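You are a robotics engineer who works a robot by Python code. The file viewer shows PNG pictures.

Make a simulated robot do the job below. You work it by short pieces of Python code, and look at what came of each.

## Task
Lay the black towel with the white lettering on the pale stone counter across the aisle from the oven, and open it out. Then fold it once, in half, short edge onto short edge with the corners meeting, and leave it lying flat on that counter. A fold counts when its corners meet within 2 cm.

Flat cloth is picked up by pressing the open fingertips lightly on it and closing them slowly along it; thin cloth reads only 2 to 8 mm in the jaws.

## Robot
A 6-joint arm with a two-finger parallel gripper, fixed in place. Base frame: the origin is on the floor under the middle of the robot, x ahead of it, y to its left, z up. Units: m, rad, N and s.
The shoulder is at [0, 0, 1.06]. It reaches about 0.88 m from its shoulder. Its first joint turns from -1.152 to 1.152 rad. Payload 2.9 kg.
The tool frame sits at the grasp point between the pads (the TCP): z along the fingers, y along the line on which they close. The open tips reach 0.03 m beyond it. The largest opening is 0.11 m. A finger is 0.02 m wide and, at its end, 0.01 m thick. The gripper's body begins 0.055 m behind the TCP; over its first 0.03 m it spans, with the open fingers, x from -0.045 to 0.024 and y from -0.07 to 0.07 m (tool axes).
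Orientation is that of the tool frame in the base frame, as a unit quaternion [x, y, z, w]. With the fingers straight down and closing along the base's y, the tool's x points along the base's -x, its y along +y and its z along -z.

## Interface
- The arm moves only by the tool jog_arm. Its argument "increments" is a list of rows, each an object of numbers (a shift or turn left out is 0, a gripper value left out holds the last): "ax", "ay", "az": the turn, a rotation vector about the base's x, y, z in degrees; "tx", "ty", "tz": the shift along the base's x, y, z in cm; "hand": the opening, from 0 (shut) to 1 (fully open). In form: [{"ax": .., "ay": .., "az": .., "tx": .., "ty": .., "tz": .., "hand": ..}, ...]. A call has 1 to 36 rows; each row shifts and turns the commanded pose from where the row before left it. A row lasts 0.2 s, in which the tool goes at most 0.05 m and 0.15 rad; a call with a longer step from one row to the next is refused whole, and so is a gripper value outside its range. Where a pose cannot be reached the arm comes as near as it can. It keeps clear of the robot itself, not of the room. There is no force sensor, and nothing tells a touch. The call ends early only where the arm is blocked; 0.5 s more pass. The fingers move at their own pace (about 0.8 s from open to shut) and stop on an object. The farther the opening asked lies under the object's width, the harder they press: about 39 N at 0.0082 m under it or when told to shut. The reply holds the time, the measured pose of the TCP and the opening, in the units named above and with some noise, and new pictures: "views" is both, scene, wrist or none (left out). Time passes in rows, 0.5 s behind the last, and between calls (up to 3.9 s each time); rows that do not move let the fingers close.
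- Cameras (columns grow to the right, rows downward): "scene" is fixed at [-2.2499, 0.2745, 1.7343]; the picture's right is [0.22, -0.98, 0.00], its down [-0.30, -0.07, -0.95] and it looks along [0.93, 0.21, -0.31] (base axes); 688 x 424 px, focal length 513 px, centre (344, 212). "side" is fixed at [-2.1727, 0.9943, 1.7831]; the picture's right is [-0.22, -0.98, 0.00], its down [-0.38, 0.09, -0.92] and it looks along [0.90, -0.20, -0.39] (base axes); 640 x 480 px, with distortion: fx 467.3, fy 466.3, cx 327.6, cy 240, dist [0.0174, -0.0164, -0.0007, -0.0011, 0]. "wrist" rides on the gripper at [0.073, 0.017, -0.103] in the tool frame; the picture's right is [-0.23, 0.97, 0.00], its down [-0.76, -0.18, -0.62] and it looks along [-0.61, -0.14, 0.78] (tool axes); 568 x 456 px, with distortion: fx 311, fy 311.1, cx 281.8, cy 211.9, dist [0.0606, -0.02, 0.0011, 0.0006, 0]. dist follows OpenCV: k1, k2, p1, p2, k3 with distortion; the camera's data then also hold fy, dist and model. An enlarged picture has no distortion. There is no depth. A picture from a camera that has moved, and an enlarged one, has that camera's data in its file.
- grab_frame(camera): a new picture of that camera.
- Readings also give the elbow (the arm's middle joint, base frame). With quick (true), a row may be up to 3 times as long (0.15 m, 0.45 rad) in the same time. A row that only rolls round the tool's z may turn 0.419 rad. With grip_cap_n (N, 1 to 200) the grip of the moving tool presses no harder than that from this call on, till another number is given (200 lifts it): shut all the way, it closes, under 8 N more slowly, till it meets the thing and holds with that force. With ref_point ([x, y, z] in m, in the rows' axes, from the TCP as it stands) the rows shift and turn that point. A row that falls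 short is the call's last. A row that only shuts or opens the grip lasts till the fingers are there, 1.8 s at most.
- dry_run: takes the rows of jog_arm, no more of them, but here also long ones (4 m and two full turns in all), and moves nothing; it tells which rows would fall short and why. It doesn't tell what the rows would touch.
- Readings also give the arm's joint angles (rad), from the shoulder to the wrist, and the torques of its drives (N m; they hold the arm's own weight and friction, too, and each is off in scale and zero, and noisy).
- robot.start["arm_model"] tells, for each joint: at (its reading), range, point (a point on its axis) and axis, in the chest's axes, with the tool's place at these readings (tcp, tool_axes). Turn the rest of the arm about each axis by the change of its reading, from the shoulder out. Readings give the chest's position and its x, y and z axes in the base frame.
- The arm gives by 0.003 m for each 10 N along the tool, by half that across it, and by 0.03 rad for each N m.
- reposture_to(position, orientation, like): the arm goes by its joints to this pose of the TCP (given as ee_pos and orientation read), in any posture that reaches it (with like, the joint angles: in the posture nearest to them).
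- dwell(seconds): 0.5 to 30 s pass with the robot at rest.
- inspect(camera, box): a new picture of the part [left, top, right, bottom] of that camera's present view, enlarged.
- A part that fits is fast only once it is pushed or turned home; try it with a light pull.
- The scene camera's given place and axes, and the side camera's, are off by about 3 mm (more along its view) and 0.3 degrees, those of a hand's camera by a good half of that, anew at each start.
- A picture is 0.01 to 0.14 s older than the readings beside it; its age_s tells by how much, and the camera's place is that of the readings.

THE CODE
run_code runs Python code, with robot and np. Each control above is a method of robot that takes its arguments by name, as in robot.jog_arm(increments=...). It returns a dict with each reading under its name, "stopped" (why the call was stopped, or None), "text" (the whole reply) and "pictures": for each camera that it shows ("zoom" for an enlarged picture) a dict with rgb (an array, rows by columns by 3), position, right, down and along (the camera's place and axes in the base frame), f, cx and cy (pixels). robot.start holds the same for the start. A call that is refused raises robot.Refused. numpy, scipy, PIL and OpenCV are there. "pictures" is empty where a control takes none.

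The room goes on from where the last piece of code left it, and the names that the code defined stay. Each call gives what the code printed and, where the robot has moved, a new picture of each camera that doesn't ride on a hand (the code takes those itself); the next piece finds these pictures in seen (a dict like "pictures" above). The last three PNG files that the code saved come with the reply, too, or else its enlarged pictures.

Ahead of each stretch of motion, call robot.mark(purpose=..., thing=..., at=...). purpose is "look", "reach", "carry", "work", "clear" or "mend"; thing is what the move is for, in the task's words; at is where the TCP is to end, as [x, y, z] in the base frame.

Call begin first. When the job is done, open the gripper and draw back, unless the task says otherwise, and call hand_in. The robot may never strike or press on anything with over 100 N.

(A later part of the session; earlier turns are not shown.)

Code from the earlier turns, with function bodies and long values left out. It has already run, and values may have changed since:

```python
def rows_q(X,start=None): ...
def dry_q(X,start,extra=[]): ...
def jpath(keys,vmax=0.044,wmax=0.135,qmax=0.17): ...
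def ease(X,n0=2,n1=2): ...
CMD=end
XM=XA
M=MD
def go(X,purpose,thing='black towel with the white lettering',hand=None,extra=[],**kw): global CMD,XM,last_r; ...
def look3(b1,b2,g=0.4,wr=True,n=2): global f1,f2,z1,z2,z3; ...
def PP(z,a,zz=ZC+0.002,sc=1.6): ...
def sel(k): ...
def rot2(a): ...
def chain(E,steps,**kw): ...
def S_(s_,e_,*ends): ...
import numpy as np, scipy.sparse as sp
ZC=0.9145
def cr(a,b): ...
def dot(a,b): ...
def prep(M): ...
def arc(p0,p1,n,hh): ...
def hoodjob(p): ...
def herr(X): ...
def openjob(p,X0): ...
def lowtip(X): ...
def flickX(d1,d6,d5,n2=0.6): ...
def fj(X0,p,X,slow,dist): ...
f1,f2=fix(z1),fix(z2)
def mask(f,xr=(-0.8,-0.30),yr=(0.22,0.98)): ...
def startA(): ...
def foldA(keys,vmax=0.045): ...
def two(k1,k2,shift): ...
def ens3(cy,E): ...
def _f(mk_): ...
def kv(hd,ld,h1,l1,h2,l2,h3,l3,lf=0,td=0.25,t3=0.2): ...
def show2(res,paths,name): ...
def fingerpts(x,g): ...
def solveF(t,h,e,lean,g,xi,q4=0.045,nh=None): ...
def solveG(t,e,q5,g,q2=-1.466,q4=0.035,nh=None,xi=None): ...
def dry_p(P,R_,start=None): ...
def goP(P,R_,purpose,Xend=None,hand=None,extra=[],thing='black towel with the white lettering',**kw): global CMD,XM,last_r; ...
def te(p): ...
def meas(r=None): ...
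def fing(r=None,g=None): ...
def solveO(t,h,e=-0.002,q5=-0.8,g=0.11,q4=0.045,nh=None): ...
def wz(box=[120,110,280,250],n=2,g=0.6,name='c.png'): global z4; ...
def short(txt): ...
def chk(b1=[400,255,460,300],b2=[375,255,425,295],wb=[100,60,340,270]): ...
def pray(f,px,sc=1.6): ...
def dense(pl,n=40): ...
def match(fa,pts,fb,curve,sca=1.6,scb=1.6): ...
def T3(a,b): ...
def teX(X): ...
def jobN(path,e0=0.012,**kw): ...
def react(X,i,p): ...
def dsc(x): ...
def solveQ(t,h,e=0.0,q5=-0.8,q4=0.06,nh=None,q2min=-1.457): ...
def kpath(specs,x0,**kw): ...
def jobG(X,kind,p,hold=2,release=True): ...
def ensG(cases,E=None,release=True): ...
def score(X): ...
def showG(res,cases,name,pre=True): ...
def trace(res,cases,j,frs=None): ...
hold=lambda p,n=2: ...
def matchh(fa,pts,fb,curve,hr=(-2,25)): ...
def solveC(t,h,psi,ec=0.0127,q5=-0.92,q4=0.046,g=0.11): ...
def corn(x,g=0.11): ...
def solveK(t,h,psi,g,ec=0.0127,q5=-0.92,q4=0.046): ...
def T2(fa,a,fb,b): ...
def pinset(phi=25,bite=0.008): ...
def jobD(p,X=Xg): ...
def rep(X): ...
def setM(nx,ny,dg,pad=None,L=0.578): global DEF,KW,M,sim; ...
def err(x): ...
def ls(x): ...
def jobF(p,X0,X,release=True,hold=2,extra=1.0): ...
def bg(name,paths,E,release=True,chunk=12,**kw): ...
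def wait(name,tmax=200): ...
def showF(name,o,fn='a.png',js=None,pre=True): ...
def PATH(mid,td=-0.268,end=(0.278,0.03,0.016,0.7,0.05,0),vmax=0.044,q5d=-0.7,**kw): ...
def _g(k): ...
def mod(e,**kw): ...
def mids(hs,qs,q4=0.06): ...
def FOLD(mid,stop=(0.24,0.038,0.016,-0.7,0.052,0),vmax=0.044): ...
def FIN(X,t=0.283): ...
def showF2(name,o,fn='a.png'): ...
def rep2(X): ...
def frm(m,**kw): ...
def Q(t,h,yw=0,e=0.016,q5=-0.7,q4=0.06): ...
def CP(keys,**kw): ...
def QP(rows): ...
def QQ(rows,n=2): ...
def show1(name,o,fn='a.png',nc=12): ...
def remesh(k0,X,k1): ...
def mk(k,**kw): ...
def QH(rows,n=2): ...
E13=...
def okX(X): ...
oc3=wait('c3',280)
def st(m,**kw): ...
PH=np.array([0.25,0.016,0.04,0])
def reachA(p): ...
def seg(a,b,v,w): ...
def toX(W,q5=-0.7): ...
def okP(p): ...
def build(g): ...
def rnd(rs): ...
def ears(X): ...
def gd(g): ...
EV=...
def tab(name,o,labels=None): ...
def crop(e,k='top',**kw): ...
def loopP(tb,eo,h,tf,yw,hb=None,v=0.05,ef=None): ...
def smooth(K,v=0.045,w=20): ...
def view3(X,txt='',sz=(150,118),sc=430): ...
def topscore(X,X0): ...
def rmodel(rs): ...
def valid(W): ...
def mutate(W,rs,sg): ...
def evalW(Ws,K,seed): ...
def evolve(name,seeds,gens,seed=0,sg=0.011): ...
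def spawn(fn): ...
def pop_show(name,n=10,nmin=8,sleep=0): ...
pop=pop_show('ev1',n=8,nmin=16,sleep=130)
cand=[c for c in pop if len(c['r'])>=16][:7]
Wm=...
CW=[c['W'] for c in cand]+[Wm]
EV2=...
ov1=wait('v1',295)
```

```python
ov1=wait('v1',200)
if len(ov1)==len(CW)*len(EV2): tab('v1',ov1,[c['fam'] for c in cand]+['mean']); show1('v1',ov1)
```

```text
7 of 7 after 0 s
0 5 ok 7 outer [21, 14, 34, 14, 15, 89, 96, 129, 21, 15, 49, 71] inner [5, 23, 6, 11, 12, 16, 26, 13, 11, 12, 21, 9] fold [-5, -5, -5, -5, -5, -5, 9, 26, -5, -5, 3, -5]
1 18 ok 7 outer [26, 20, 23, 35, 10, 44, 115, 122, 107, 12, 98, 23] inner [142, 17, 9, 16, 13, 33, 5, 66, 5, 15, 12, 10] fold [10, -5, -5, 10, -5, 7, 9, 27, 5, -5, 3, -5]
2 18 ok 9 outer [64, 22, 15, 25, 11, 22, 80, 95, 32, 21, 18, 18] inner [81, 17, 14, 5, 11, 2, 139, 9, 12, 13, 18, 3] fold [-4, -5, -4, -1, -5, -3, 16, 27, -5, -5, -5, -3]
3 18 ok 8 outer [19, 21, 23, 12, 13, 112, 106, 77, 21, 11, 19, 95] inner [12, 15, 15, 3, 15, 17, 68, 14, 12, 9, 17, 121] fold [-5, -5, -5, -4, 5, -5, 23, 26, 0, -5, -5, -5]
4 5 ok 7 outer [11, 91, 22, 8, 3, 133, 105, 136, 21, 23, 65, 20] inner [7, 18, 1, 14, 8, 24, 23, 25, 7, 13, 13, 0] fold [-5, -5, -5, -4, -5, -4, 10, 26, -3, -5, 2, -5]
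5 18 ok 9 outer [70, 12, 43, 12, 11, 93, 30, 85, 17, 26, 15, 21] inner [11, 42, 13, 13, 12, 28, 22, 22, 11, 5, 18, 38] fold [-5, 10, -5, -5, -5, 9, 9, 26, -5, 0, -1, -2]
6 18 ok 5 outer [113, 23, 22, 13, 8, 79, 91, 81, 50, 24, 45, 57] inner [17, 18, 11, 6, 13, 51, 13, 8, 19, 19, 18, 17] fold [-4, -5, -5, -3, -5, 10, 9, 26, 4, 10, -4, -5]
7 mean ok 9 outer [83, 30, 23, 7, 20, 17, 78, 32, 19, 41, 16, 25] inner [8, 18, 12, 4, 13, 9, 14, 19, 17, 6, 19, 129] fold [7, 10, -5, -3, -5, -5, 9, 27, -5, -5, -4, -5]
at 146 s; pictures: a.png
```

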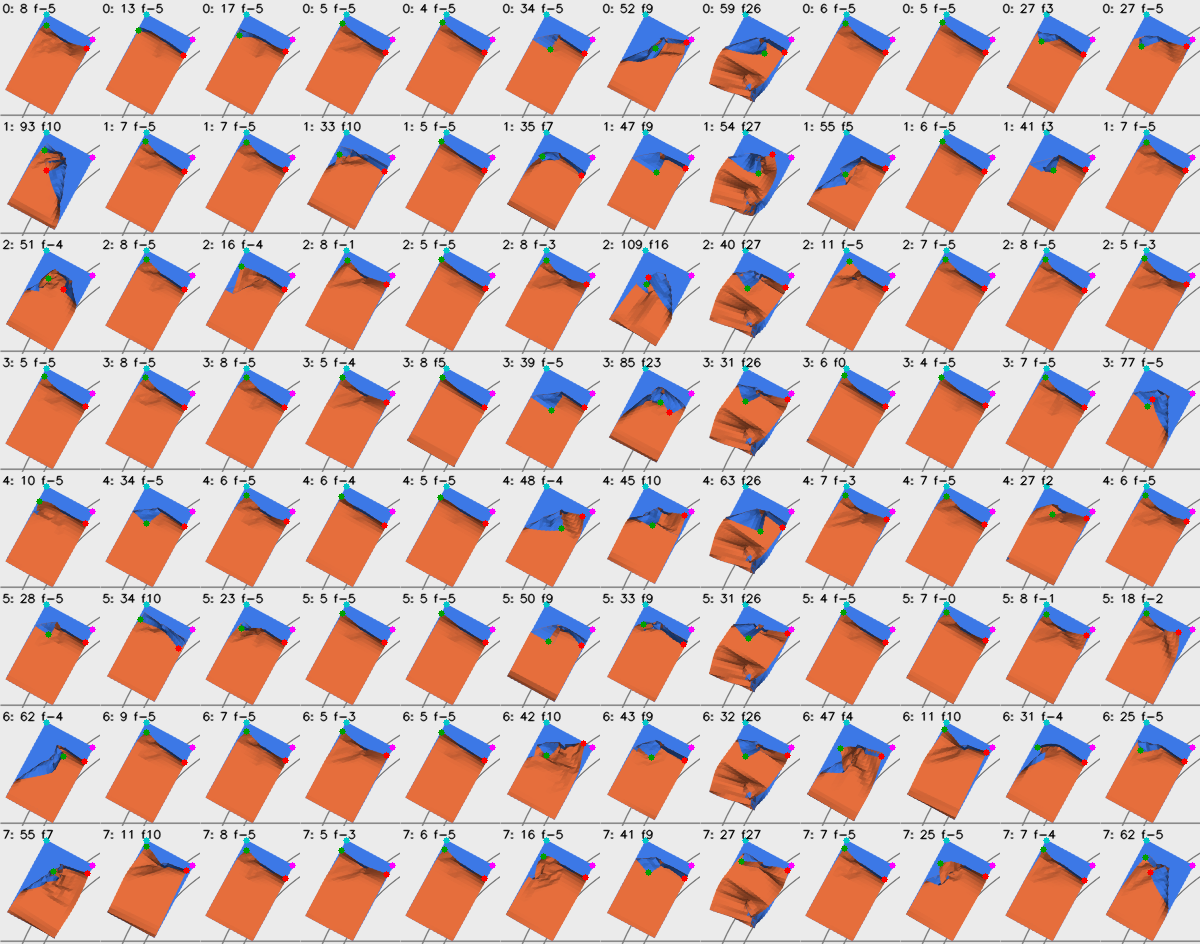

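```python
import inspect as _insp
look3([340,235,455,305],[315,245,415,300])
for i in (2,3,5,7):
    print(i, np.round(np.array(CW[i])*[1000,1000,1000,1],0).tolist())
```

```text
2 [[222.0, 1.0, 54.0, 2.0], [164.0, -13.0, 66.0, 7.0], [113.0, -28.0, 114.0, 6.0], [109.0, -30.0, 81.0, -3.0], [193.0, -30.0, 58.0, -2.0], [233.0, -8.0, 44.0, 2.0], [250.0, 16.0, 40.0, 0.0]]
3 [[222.0, 16.0, 56.0, -1.0], [175.0, 4.0, 68.0, -3.0], [136.0, -14.0, 88.0, -11.0], [97.0, -22.0, 98.0, -8.0], [106.0, -8.0, 104.0, -3.0], [203.0, -27.0, 34.0, -4.0], [228.0, -6.0, 33.0, -4.0], [250.0, 16.0, 40.0, 0.0]]
5 [[209.0, 10.0, 54.0, -2.0], [180.0, 4.0, 70.0, -1.0], [129.0, -12.0, 78.0, -8.0], [98.0, -33.0, 83.0, -3.0], [103.0, -27.0, 105.0, -7.0], [205.0, -36.0, 34.0, -6.0], [219.0, -4.0, 32.0, -5.0], [250.0, 16.0, 40.0, 0.0]]
7 [[214.0, 13.0, 56.0, 0.0], [168.0, 4.0, 67.0, -2.0], [132.0, -10.0, 84.0, -7.0], [95.0, -22.0, 95.0, -4.0], [102.0, -14.0, 100.0, -3.0], [198.0, -31.0, 37.0, -3.0], [222.0, -4.0, 36.0, -3.0], [250.0, 16.0, 40.0, 0.0]]
at 146 s; pictures: a.png, b.png, c.png
```

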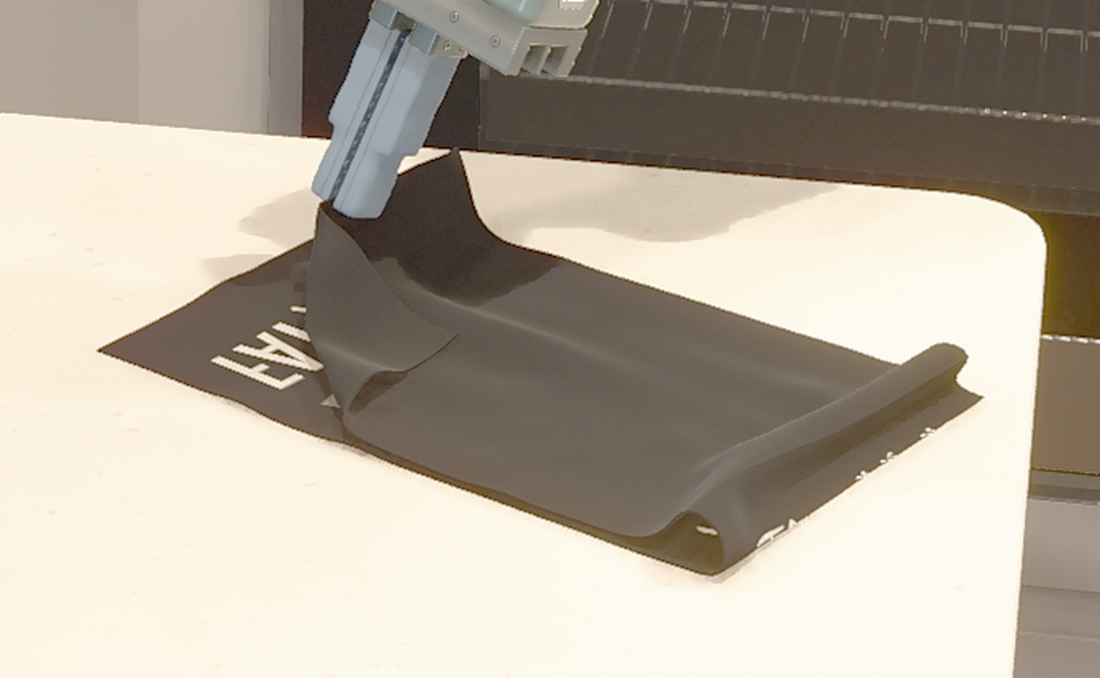

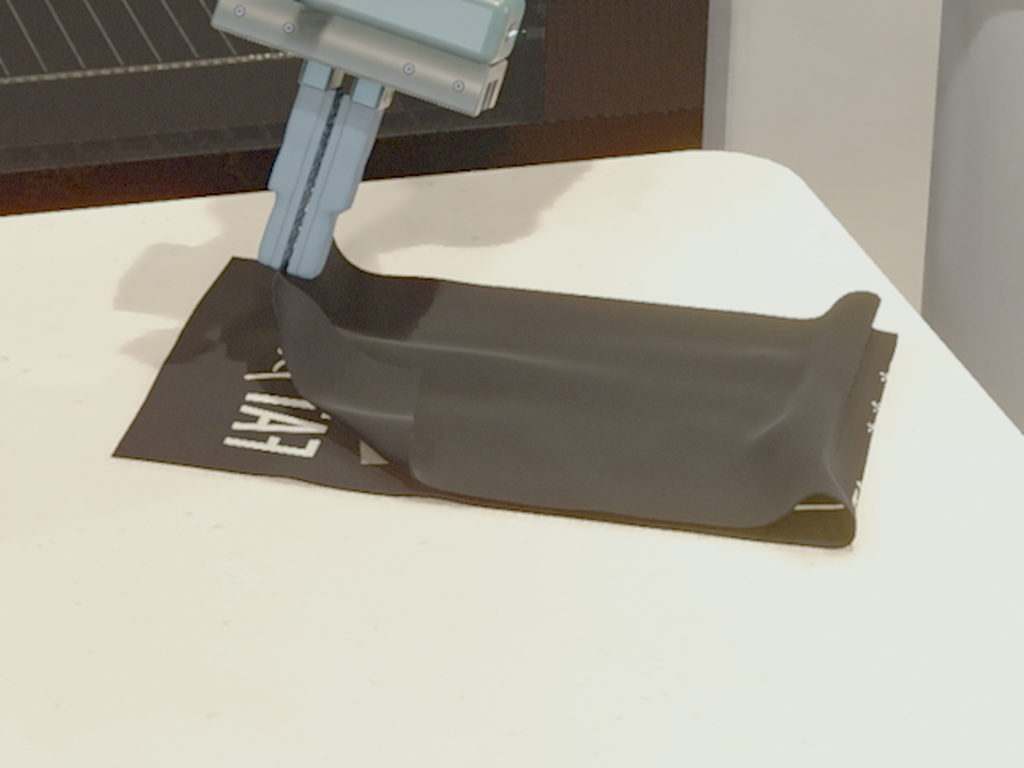

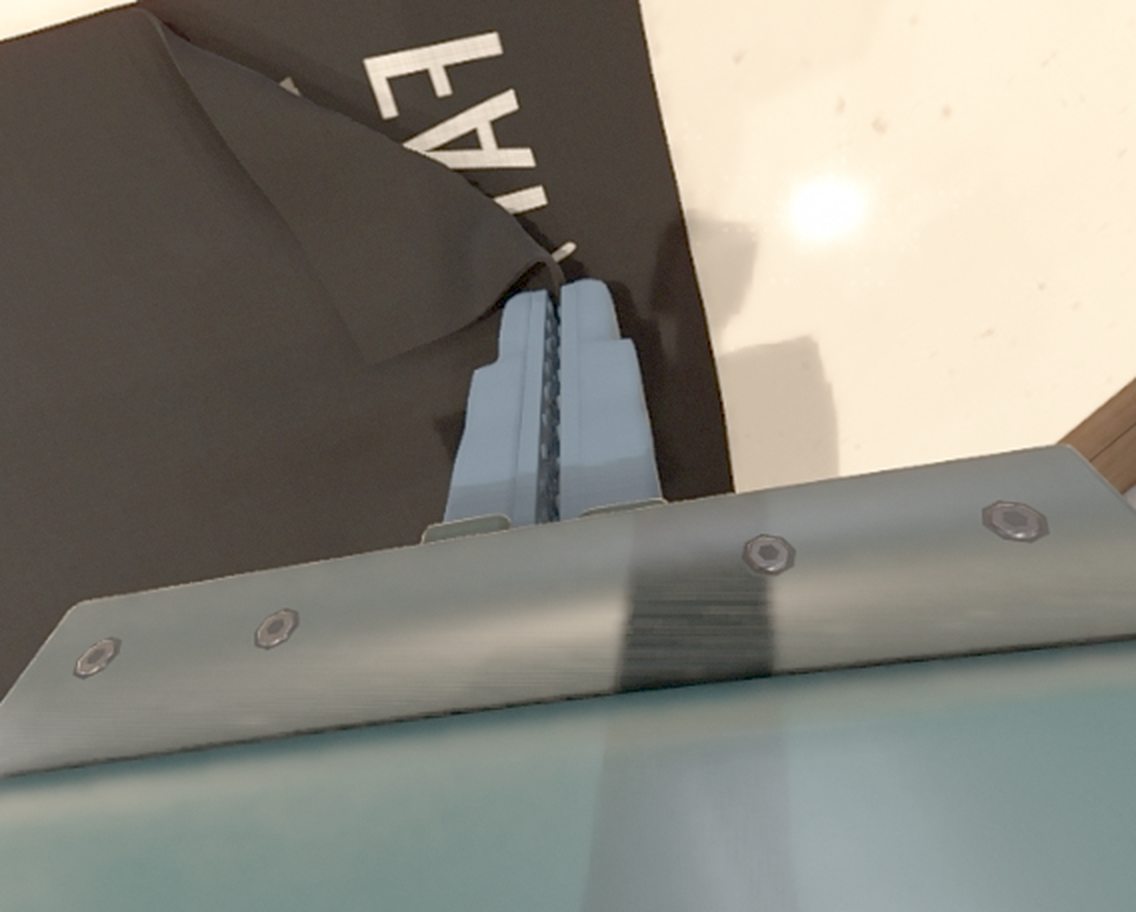

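```python
X=toX(CW[2])
print(dry_q(X[1:],CMD))
rows,end=rows_q(X[1:],CMD)
for r_ in rows: print({k:round(v,2) for k,v in r_.items()})
print(np.round(X,3))
```

```text
every row is in reach
{'ax': 1.47, 'ay': 1.24, 'az': 1.65, 'tx': -2.53, 'ty': -1.9, 'tz': 1.41}
{'ax': -0.52, 'ay': 0.19, 'az': 5.33, 'tx': -3.73, 'ty': -4.41, 'tz': 1.16}
{'ax': 0.89, 'ay': 4.84, 'az': -0.37, 'tx': -3.48, 'ty': -3.99, 'tz': 4.71}
{'ax': -3.11, 'ay': 1.18, 'az': -7.71, 'tx': -0.35, 'ty': -0.24, 'tz': -3.24}
{'ax': 7.09, 'ay': -1.75, 'az': -2.27, 'tx': 3.62, 'ty': 7.2, 'tz': -2.48}
{'ax': -1.57, 'ay': -4.58, 'az': 3.34, 'tx': 3.63, 'ty': 2.63, 'tz': -1.28}
{'ax': -5.08, 'ay': -1.39, 'az': -0.39, 'tx': 2.83, 'ty': 0.71, 'tz': -0.28}
[[ 0.735 -1.435  0.06  -0.7   -1.346 -0.945]
 [ 0.69  -1.418  0.06  -0.7   -1.328 -0.93 ]
 [ 0.615 -1.4    0.06  -0.7   -1.353 -0.946]
 [ 0.543 -1.336  0.06  -0.7   -1.349 -0.859]
 [ 0.535 -1.382  0.06  -0.7   -1.332 -0.702]
 [ 0.619 -1.433  0.06  -0.7   -1.192 -0.776]
 [ 0.685 -1.443  0.06  -0.7   -1.244 -0.912]
 [ 0.735 -1.435  0.06  -0.7   -1.346 -0.945]]
at 146 s; pictures: scene, side
```

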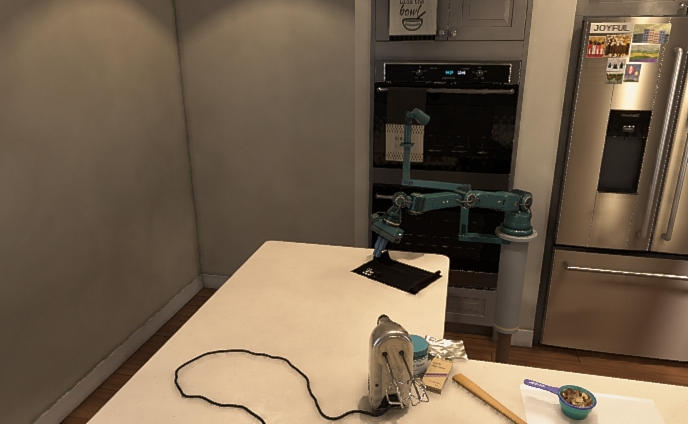

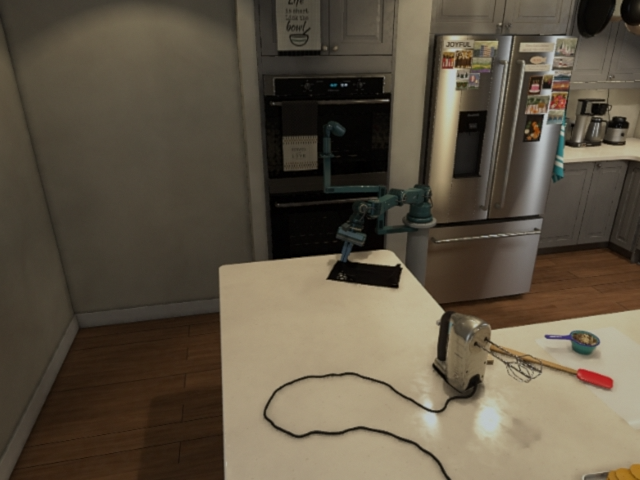

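```python
r=go(X[1:],'mend',quick=True)
look3([340,235,455,305],[315,245,415,300])
```

```text
t: 148.0
ee_pos: [-0.4942, 0.5381, 0.9831]
orientation: [0.246, 0.949, 0.151, -0.127]
opening: 0.0018
joint angles: [0.728, -1.45, 0.0, 0.098, -0.784, -1.36, -1.023]
joint torques: [-0.09, 18.86, 0.21, 6.02, 0.23, 0.41, 0.07]
elbow: [-0.2708, 0.2413, 1.1333]
joints allow a turn about the tool's z of: [4.014, -1.92]
chest position: [-0.0004, 0.0, 1.0611]
chest axes: [[1.0, -0.0001, 0.0], [0.0001, 1.0, 0.0], [0.0, 0.0, 1.0]]
stopped: None  want [-0.496   0.54    0.9822] [ 0.735 -1.435  0.06  -0.7   -1.346 -0.945]
at 148 s; pictures: scene, side, a.png, b.png, c.png
```

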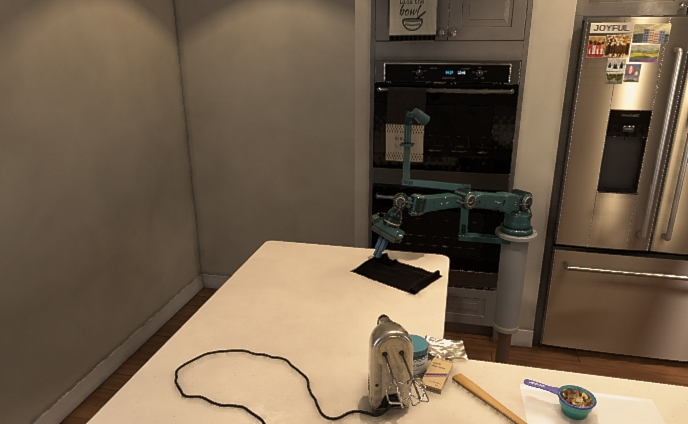

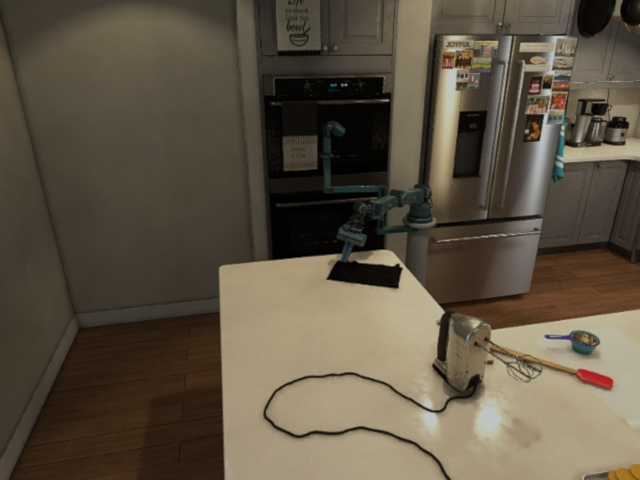

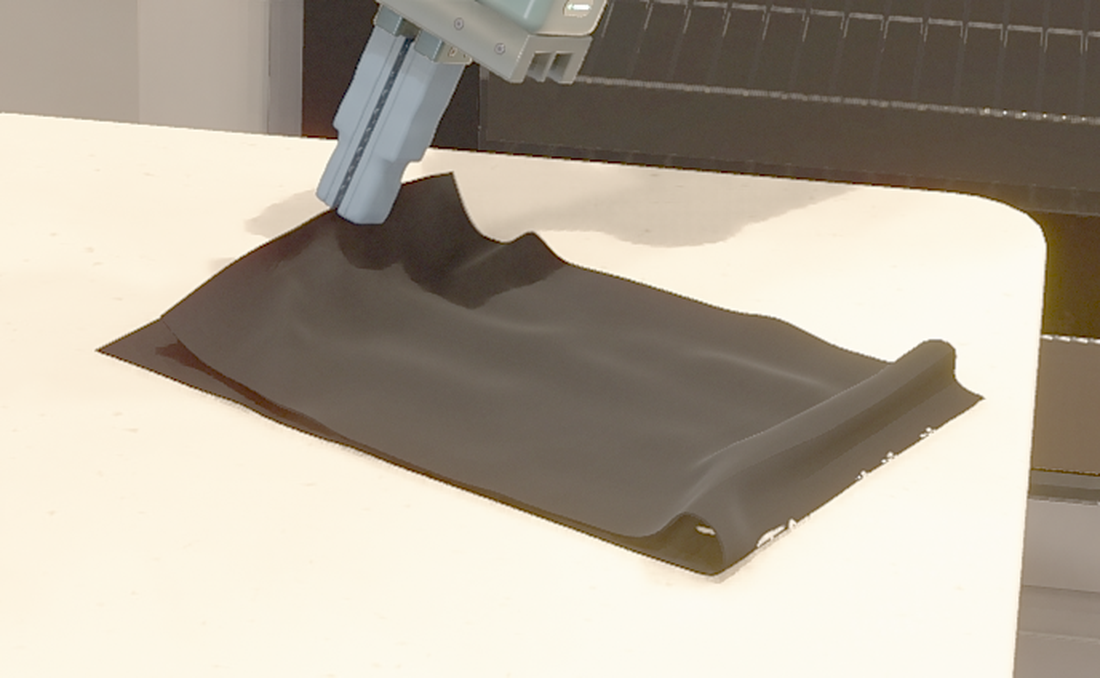

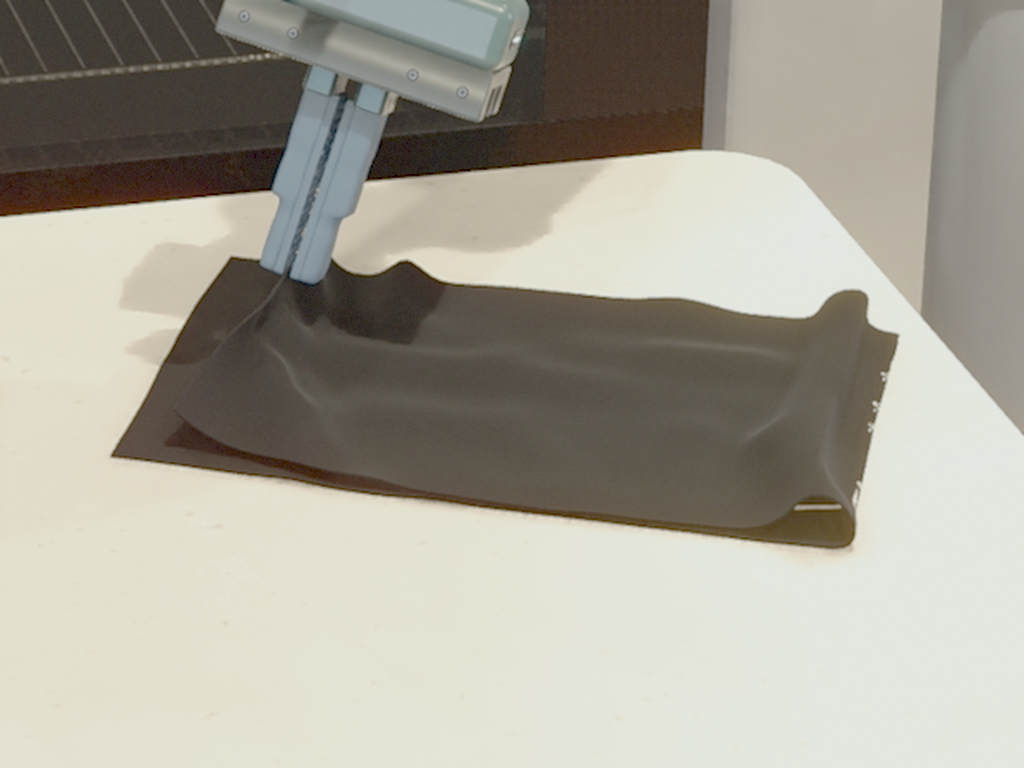

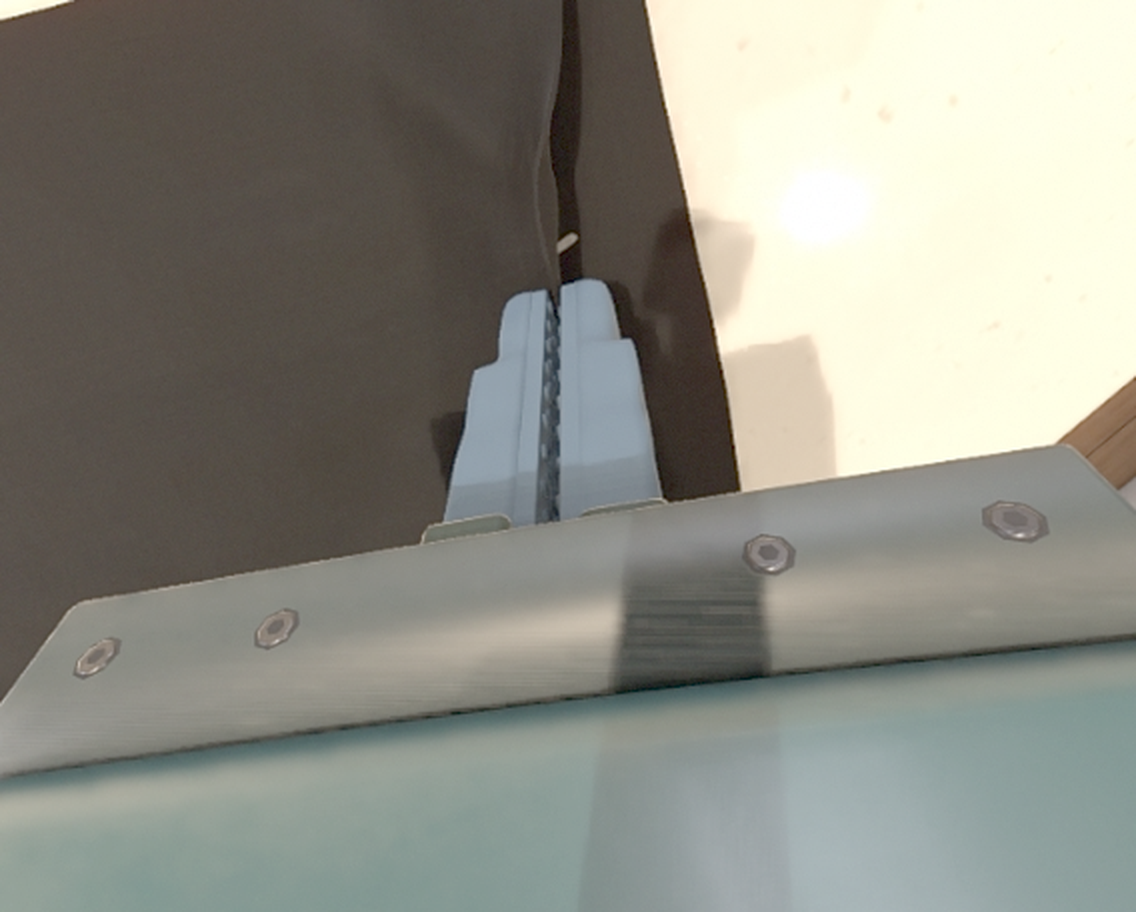

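```python
print('A2',T3((161,318),(175,410)))
print('B2',T3((97,350),(111,457)))
print('hump outer top',T3((692,512),(820,493)))
print('fold outer',T3((716,574),(850,545)))
print('fold inner',T3((984,398),(898,334)))
print('hump inner top',T3((940,340),(850,290)))
print('wrinkle inner top',T3((530,232),(405,261)))
print('B1 side',te(PP(f2,(231,257),ZC+0.002)))
print(dsc(XM[-1]))
try: print(meas())
except Exception as ex: print(ex)
try: print(fing())
except Exception as ex: print(ex)
```

```text
A2 (array([276. , -65.9,  17.5]), 0.0)
B2 (array([298.9, -76.9,   0.5]), 0.0006)
hump outer top (array([ 24.7, -85.4,  23.6]), 0.0002)
fold outer (array([ 12.2, -88.2,   4.7]), 0.0001)
fold inner (array([ 12.4, 101.9,   1. ]), 0.0)
hump inner top (array([ 33.1, 103. ,  18.2]), 0.0003)
wrinkle inner top (array([216.7,  98.4,  12.8]), 0.0004)
B1 side [[0.2926 0.1063 0.002 ]]
t,e,h [250.  16.  40.] lean 13 side 18 yaw 0 xel 18 q[ 0.73 -1.44  0.06 -0.7  -1.35 -0.95] det 3.9
(array([-0.4942,  0.5381,  0.9831]), array([[-0.8467,  0.5052, -0.1667],
       [ 0.4285,  0.8334,  0.3491],
       [ 0.3153,  0.2241, -0.9221]]))
[[0.2483 0.027  0.0379]
 [0.2484 0.0099 0.0436]
 [0.2415 0.0264 0.0363]
 [0.2501 0.0271 0.0383]
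 [0.2501 0.01   0.044 ]]
at 148 s; pictures: none, as the robot has not moved
```

```python
print([ (e[0],{k:(round(v,4) if isinstance(v,float) else v) for k,v in e[1].items()}) for e in EV2][:3])
bg('sw',[toX(CW[2])],EV2,release=False,chunk=6)
osw=wait('sw',200)
tab('sw',osw); show1('sw',osw)
```

```text
[('14v', {'cb': 0.015, 'kc': 1, 'ks': 1, 'nl': 0, 'mu': 0.65, 'mucc': 1.0, 'phi': 25, 'tau': 0.1}), ('14v', {'cb': 0.015, 'kc': 0.6, 'ks': 0.6, 'nl': 0, 'mu': 0.65, 'mucc': 0.5, 'phi': 25, 'tau': 0.06}), ('14v', {'cb': 0.015, 'kc': 0.3, 'ks': 0.5, 'nl': 0, 'mu': 0.65, 'mucc': 0.5, 'phi': 25, 'tau': 0.09})]
3 of 3 after 30 s
0  ok 8 outer [62, 22, 15, 24, 12, 59, 80, 94, 32, 22, 18, 21] inner [53, 17, 12, 8, 11, 134, 140, 37, 14, 14, 11, 6] fold [-4, -5, -4, -1, -5, -4, 16, 27, -5, -5, -5, -2]
at 148 s; pictures: a.png
```

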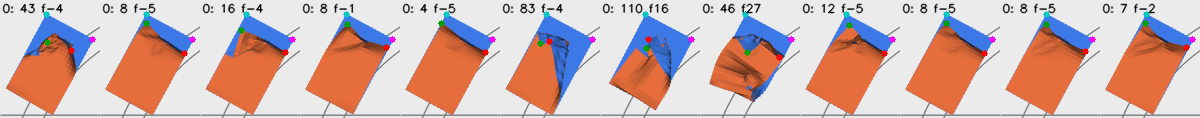

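```python
sel('14v'); print({k:v for k,v in vars(M).items() if np.isscalar(v)})
Y=teX(osw[4,0][-1]); I=M.I
print(np.round(Y[I[:,-1]],0)[:,[0,2]].T.astype(int).tolist())
print(np.round(Y[I[:,M.nx//2]],0)[:,[0,2]].T.astype(int).tolist())
look3([400,260,450,298],[370,255,410,292])
```

```text
{'nx': 14, 'ny': 41, 'W': 0.187, 'L': 0.578, 'cb': 1.0, 'c': 1.3, 'k': 0.7, 'mu': 0.5, 'mucc': 0.5, 'shear': 0.05, 'dt': 0.00025, 'selfc': True, 'comp': 0.02, 'hx': 0.014384615384615385, 'hy': 0.01445, 'N': 574, 'depth': 0.014, 'th': 0.003, 'tick': 5, 'diag': 1}
[[268, 258, 246, 233, 219, 204, 190, 175, 161, 146, 132, 117, 103, 88, 74, 59, 45, 30, 16, 1, 15, 30, 44, 58, 73, 87, 102, 116, 131, 145, 159, 174, 188, 203, 217, 232, 246, 261, 275, 289, 304], [33, 23, 14, 9, 6, 5, 5, 4, 4, 4, 4, 4, 4, 4, 4, 4, 4, 4, 4, 6, 2, 2, 2, 2, 2, 2, 2, 2, 2, 2, 2, 2, 2, 2, 2, 2, 2, 2, 2, 2, 2]]
[[250, 252, 239, 226, 214, 200, 186, 172, 157, 143, 128, 114, 99, 85, 70, 56, 42, 27, 13, -2, 13, 27, 41, 56, 70, 85, 99, 114, 128, 142, 157, 171, 186, 200, 215, 229, 243, 258, 272, 287, 301], [46, 32, 26, 20, 12, 7, 5, 4, 4, 4, 4, 4, 4, 4, 4, 4, 4, 4, 4, 3, 2, 2, 2, 2, 2, 2, 2, 2, 2, 2, 2, 2, 2, 2, 2, 2, 2, 2, 2, 2, 2]]
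at 148 s; pictures: a.png, b.png, c.png
```

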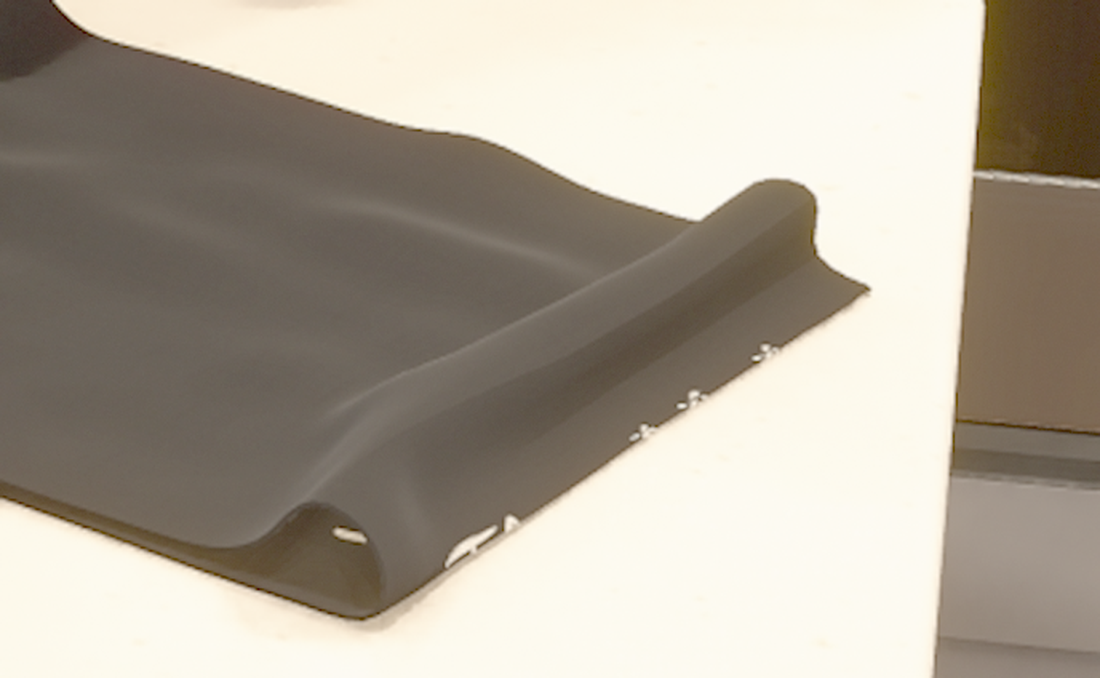

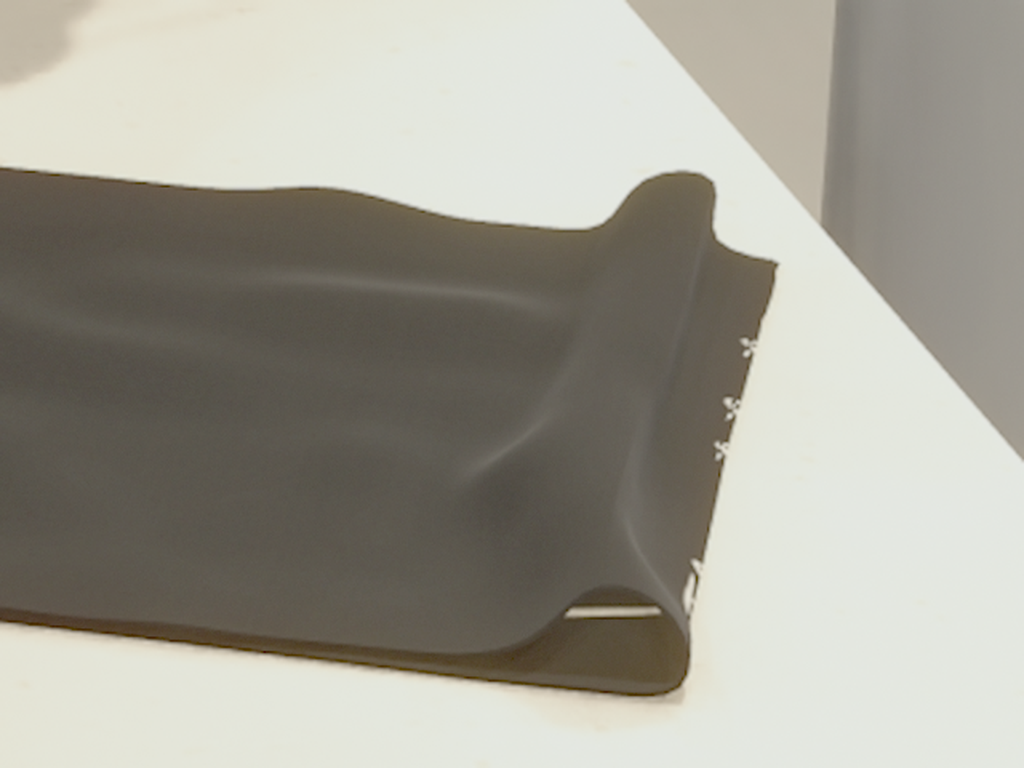

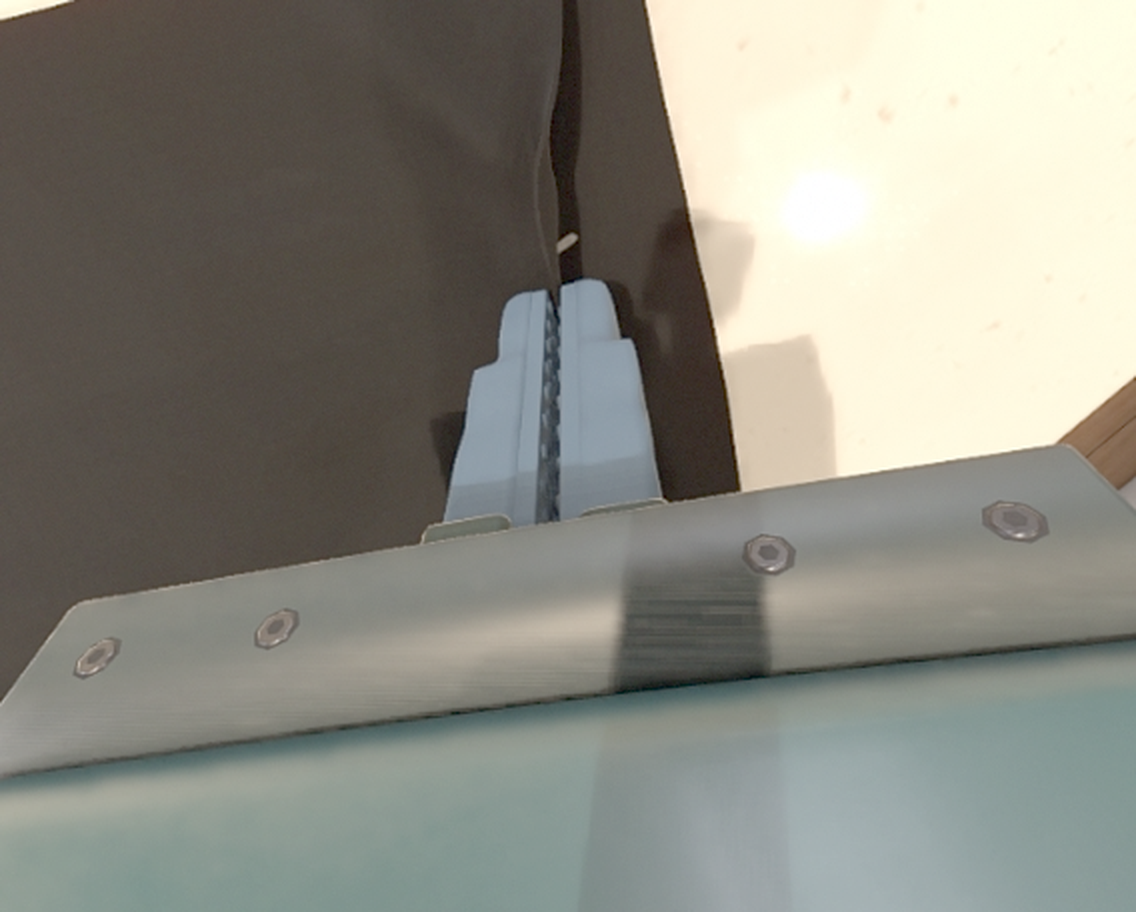

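```python
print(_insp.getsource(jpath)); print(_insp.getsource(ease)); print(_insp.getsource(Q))
x0=XM[-1]
PF=[]
for t_,h_ in ((0.278,0.028),(0.283,0.028),(0.288,0.030)):
    xe=Q(t_,h_,0,q5=-0.55,q4=0.05); print(dsc(xe))
    u=np.linspace(0,1,7); u=u*u*(3-2*u)
    Xp=np.array([x0+(xe-x0)*a for a in u]); PF.append(Xp); print(dry_q(Xp[1:],CMD))
EG=[(EV2[m][0],EV2[m][1],osw[m,0][-1].astype(float)) for m in (1,3,4,8,9,10,11)]
bg('fin',PF,EG,release=True,chunk=11)
ofin=wait('fin',200)
for j in range(3):
    for m in range(len(EG)):
        sel('14v'); Y=teX(ofin[m,j][-1]); I=M.I
        print(j,m,'A1',Y[I[0,0]].round(0),'A2',Y[I[0,-1]].round(0),'Amid',Y[I[0,7]].round(0),'B',Y[I[-1,0]].round(0)[:2],Y[I[-1,-1]].round(0)[:2],'fold',Y[:,0].min().round(0),'hmax',Y[:,2].max().round(0))
showF('fin',ofin)
```

```text
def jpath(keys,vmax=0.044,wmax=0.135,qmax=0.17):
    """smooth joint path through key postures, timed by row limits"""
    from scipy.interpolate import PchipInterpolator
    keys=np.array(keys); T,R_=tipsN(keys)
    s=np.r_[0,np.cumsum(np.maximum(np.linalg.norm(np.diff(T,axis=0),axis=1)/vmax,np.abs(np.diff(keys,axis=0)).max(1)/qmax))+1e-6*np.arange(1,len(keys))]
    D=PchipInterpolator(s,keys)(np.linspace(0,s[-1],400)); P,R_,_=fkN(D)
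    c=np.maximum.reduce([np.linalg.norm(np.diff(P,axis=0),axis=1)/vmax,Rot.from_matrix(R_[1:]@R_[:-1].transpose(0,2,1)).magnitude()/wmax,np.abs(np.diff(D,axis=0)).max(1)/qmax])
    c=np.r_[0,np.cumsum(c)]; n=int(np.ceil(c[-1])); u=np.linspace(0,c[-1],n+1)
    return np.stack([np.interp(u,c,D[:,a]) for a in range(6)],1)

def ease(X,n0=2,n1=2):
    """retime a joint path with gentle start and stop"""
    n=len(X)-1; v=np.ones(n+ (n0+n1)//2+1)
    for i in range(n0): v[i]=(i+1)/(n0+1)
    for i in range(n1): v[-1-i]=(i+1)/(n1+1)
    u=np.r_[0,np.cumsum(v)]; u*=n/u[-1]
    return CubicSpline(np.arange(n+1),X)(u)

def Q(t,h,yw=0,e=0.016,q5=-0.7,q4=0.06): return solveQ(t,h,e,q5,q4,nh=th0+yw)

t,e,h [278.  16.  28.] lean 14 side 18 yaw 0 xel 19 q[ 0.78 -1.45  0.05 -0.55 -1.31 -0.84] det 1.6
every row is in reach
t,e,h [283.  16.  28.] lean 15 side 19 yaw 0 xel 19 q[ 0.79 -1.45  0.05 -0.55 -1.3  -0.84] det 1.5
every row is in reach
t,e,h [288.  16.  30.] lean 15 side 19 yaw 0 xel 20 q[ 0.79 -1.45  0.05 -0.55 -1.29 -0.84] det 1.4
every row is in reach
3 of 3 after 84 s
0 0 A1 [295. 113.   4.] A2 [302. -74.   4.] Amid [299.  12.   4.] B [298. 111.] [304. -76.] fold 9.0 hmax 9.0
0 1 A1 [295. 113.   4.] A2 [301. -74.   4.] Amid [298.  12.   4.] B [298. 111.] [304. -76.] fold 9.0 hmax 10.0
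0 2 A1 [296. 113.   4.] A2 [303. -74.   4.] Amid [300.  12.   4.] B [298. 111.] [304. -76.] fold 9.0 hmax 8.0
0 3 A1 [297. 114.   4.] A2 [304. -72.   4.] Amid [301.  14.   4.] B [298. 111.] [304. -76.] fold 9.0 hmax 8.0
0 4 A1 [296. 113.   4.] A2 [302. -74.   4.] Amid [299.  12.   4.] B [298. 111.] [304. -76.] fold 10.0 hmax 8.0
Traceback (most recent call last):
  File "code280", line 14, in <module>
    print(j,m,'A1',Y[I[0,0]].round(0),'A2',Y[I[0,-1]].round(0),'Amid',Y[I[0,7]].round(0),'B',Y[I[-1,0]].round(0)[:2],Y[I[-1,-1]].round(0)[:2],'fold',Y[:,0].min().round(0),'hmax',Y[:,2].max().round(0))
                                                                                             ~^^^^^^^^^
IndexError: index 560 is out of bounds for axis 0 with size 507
at 148 s; pictures: scene, side
```

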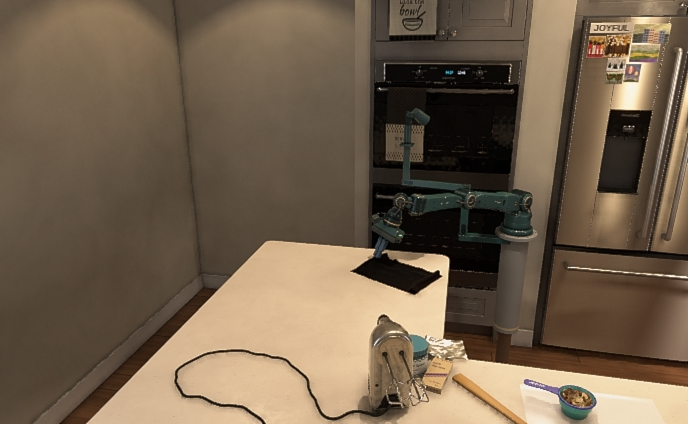

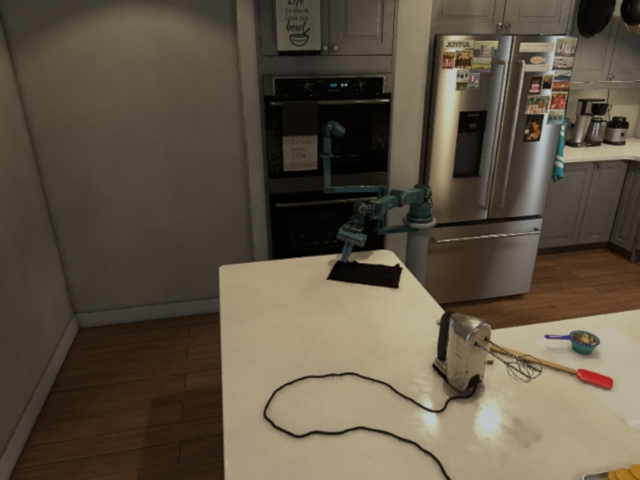

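```python
for j in range(3):
    for m in range(len(EG)):
        sel(EG[m][0]); Y=teX(ofin[m,j][-1]); I=M.I; Yp=teX(ofin[m,j][len(PF[j])+1])
        print(j,m,'A1',Y[I[0,0]].round(0),'A2',Y[I[0,-1]].round(0),'fold',Y[:,0].min().round(0),'hmax',Y[:,2].max().round(0),'| held A1',Yp[I[0,0]].round(0),'A2',Yp[I[0,-1]].round(0))
sel('14v')
```

```text
0 0 A1 [295. 113.   4.] A2 [302. -74.   4.] fold 9.0 hmax 9.0 | held A1 [275. 110.  41.] A2 [300. -68.   4.]
0 1 A1 [295. 113.   4.] A2 [301. -74.   4.] fold 9.0 hmax 10.0 | held A1 [276. 110.  42.] A2 [299. -69.   8.]
0 2 A1 [296. 113.   4.] A2 [303. -74.   4.] fold 9.0 hmax 8.0 | held A1 [277. 110.  42.] A2 [296. -75.  23.]
0 3 A1 [297. 114.   4.] A2 [304. -72.   4.] fold 9.0 hmax 8.0 | held A1 [278. 110.  43.] A2 [299. -50.  13.]
0 4 A1 [296. 113.   4.] A2 [302. -74.   4.] fold 10.0 hmax 8.0 | held A1 [277. 110.  40.] A2 [300. -67.   4.]
0 5 A1 [296. 113.   4.] A2 [303. -74.   4.] fold 10.0 hmax 9.0 | held A1 [273. 111.  43.] A2 [300. -65.   7.]
0 6 A1 [294. 113.   4.] A2 [301. -74.   4.] fold 10.0 hmax 10.0 | held A1 [275. 110.  40.] A2 [298. -68.   4.]
1 0 A1 [298. 112.   4.] A2 [304. -75.   4.] fold 9.0 hmax 4.0 | held A1 [279. 110.  40.] A2 [304. -68.   4.]
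1 1 A1 [298. 112.   4.] A2 [304. -75.   4.] fold 9.0 hmax 4.0 | held A1 [281. 110.  41.] A2 [303. -69.   7.]
1 2 A1 [298. 112.   4.] A2 [304. -75.   4.] fold 9.0 hmax 4.0 | held A1 [282. 110.  42.] A2 [299. -75.  21.]
1 3 A1 [297. 114.   4.] A2 [304. -73.   4.] fold 9.0 hmax 5.0 | held A1 [281. 110.  42.] A2 [303. -50.  11.]
1 4 A1 [298. 112.   4.] A2 [304. -75.   4.] fold 9.0 hmax 4.0 | held A1 [282. 110.  40.] A2 [302. -73.  16.]
1 5 A1 [298. 112.   4.] A2 [304. -75.   4.] fold 10.0 hmax 4.0 | held A1 [278. 111.  42.] A2 [303. -64.   5.]
1 6 A1 [298. 113.   4.] A2 [304. -74.   4.] fold 10.0 hmax 5.0 | held A1 [279. 110.  40.] A2 [303. -68.   4.]
2 0 A1 [302. 113.   4.] A2 [308. -74.   4.] fold 14.0 hmax 13.0 | held A1 [284. 110.  41.] A2 [308. -66.   2.]
2 1 A1 [302. 112.   4.] A2 [308. -74.   4.] fold 13.0 hmax 12.0 | held A1 [286. 110.  43.] A2 [308. -68.   7.]
2 2 A1 [303. 113.   4.] A2 [309. -74.   4.] fold 15.0 hmax 14.0 | held A1 [286. 110.  43.] A2 [304. -75.  23.]
2 3 A1 [302. 115.   4.] A2 [309. -71.   2.] fold 14.0 hmax 14.0 | held A1 [282. 110.  42.] A2 [308. -49.   9.]
2 4 A1 [302. 113.   4.] A2 [308. -74.   4.] fold 14.0 hmax 13.0 | held A1 [287. 110.  41.] A2 [307. -72.  16.]
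2 5 A1 [304. 113.   4.] A2 [310. -74.   4.] fold 16.0 hmax 15.0 | held A1 [283. 111.  44.] A2 [309. -64.   8.]
2 6 A1 [301. 113.   4.] A2 [307. -74.   2.] fold 12.0 hmax 12.0 | held A1 [283. 110.  40.] A2 [306. -66.   2.]
at 148 s; pictures: none, as the robot has not moved
```

```python
xe=Q(0.279,0.028,0,q5=-0.55,q4=0.05)
u=np.linspace(0,1,7); u=u*u*(3-2*u)
Xp=np.array([x0+(xe-x0)*a for a in u])
r=go(Xp[1:],'work')
look3([340,235,455,305],[315,245,415,300]); print(fing())
```

```text
t: 149.9
ee_pos: [-0.4837, 0.5659, 0.9719]
orientation: [0.244, 0.948, 0.158, -0.131]
opening: 0.0018
joint angles: [0.785, -1.44, 0.0, 0.024, -0.532, -1.297, -0.822]
joint torques: [0.44, 18.12, 0.17, 6.64, -0.03, 0.47, -0.01]
elbow: [-0.2535, 0.2568, 1.1361]
joints allow a turn about the tool's z of: [3.84, -2.094]
chest position: [-0.0004, 0.0, 1.0611]
chest axes: [[1.0, 0.0, 0.0], [0.0, 1.0, 0.0], [0.0, 0.0, 1.0]]
stopped: None  want [-0.4829  0.5655  0.97  ] [ 0.785 -1.453  0.05  -0.55  -1.313 -0.839]
[[0.2782 0.0235 0.0268]
 [0.2782 0.0065 0.0326]
 [0.2715 0.023  0.0251]
 [0.28   0.0237 0.0272]
 [0.2799 0.0066 0.0331]]
at 150 s; pictures: scene, side, a.png, b.png, c.png
```

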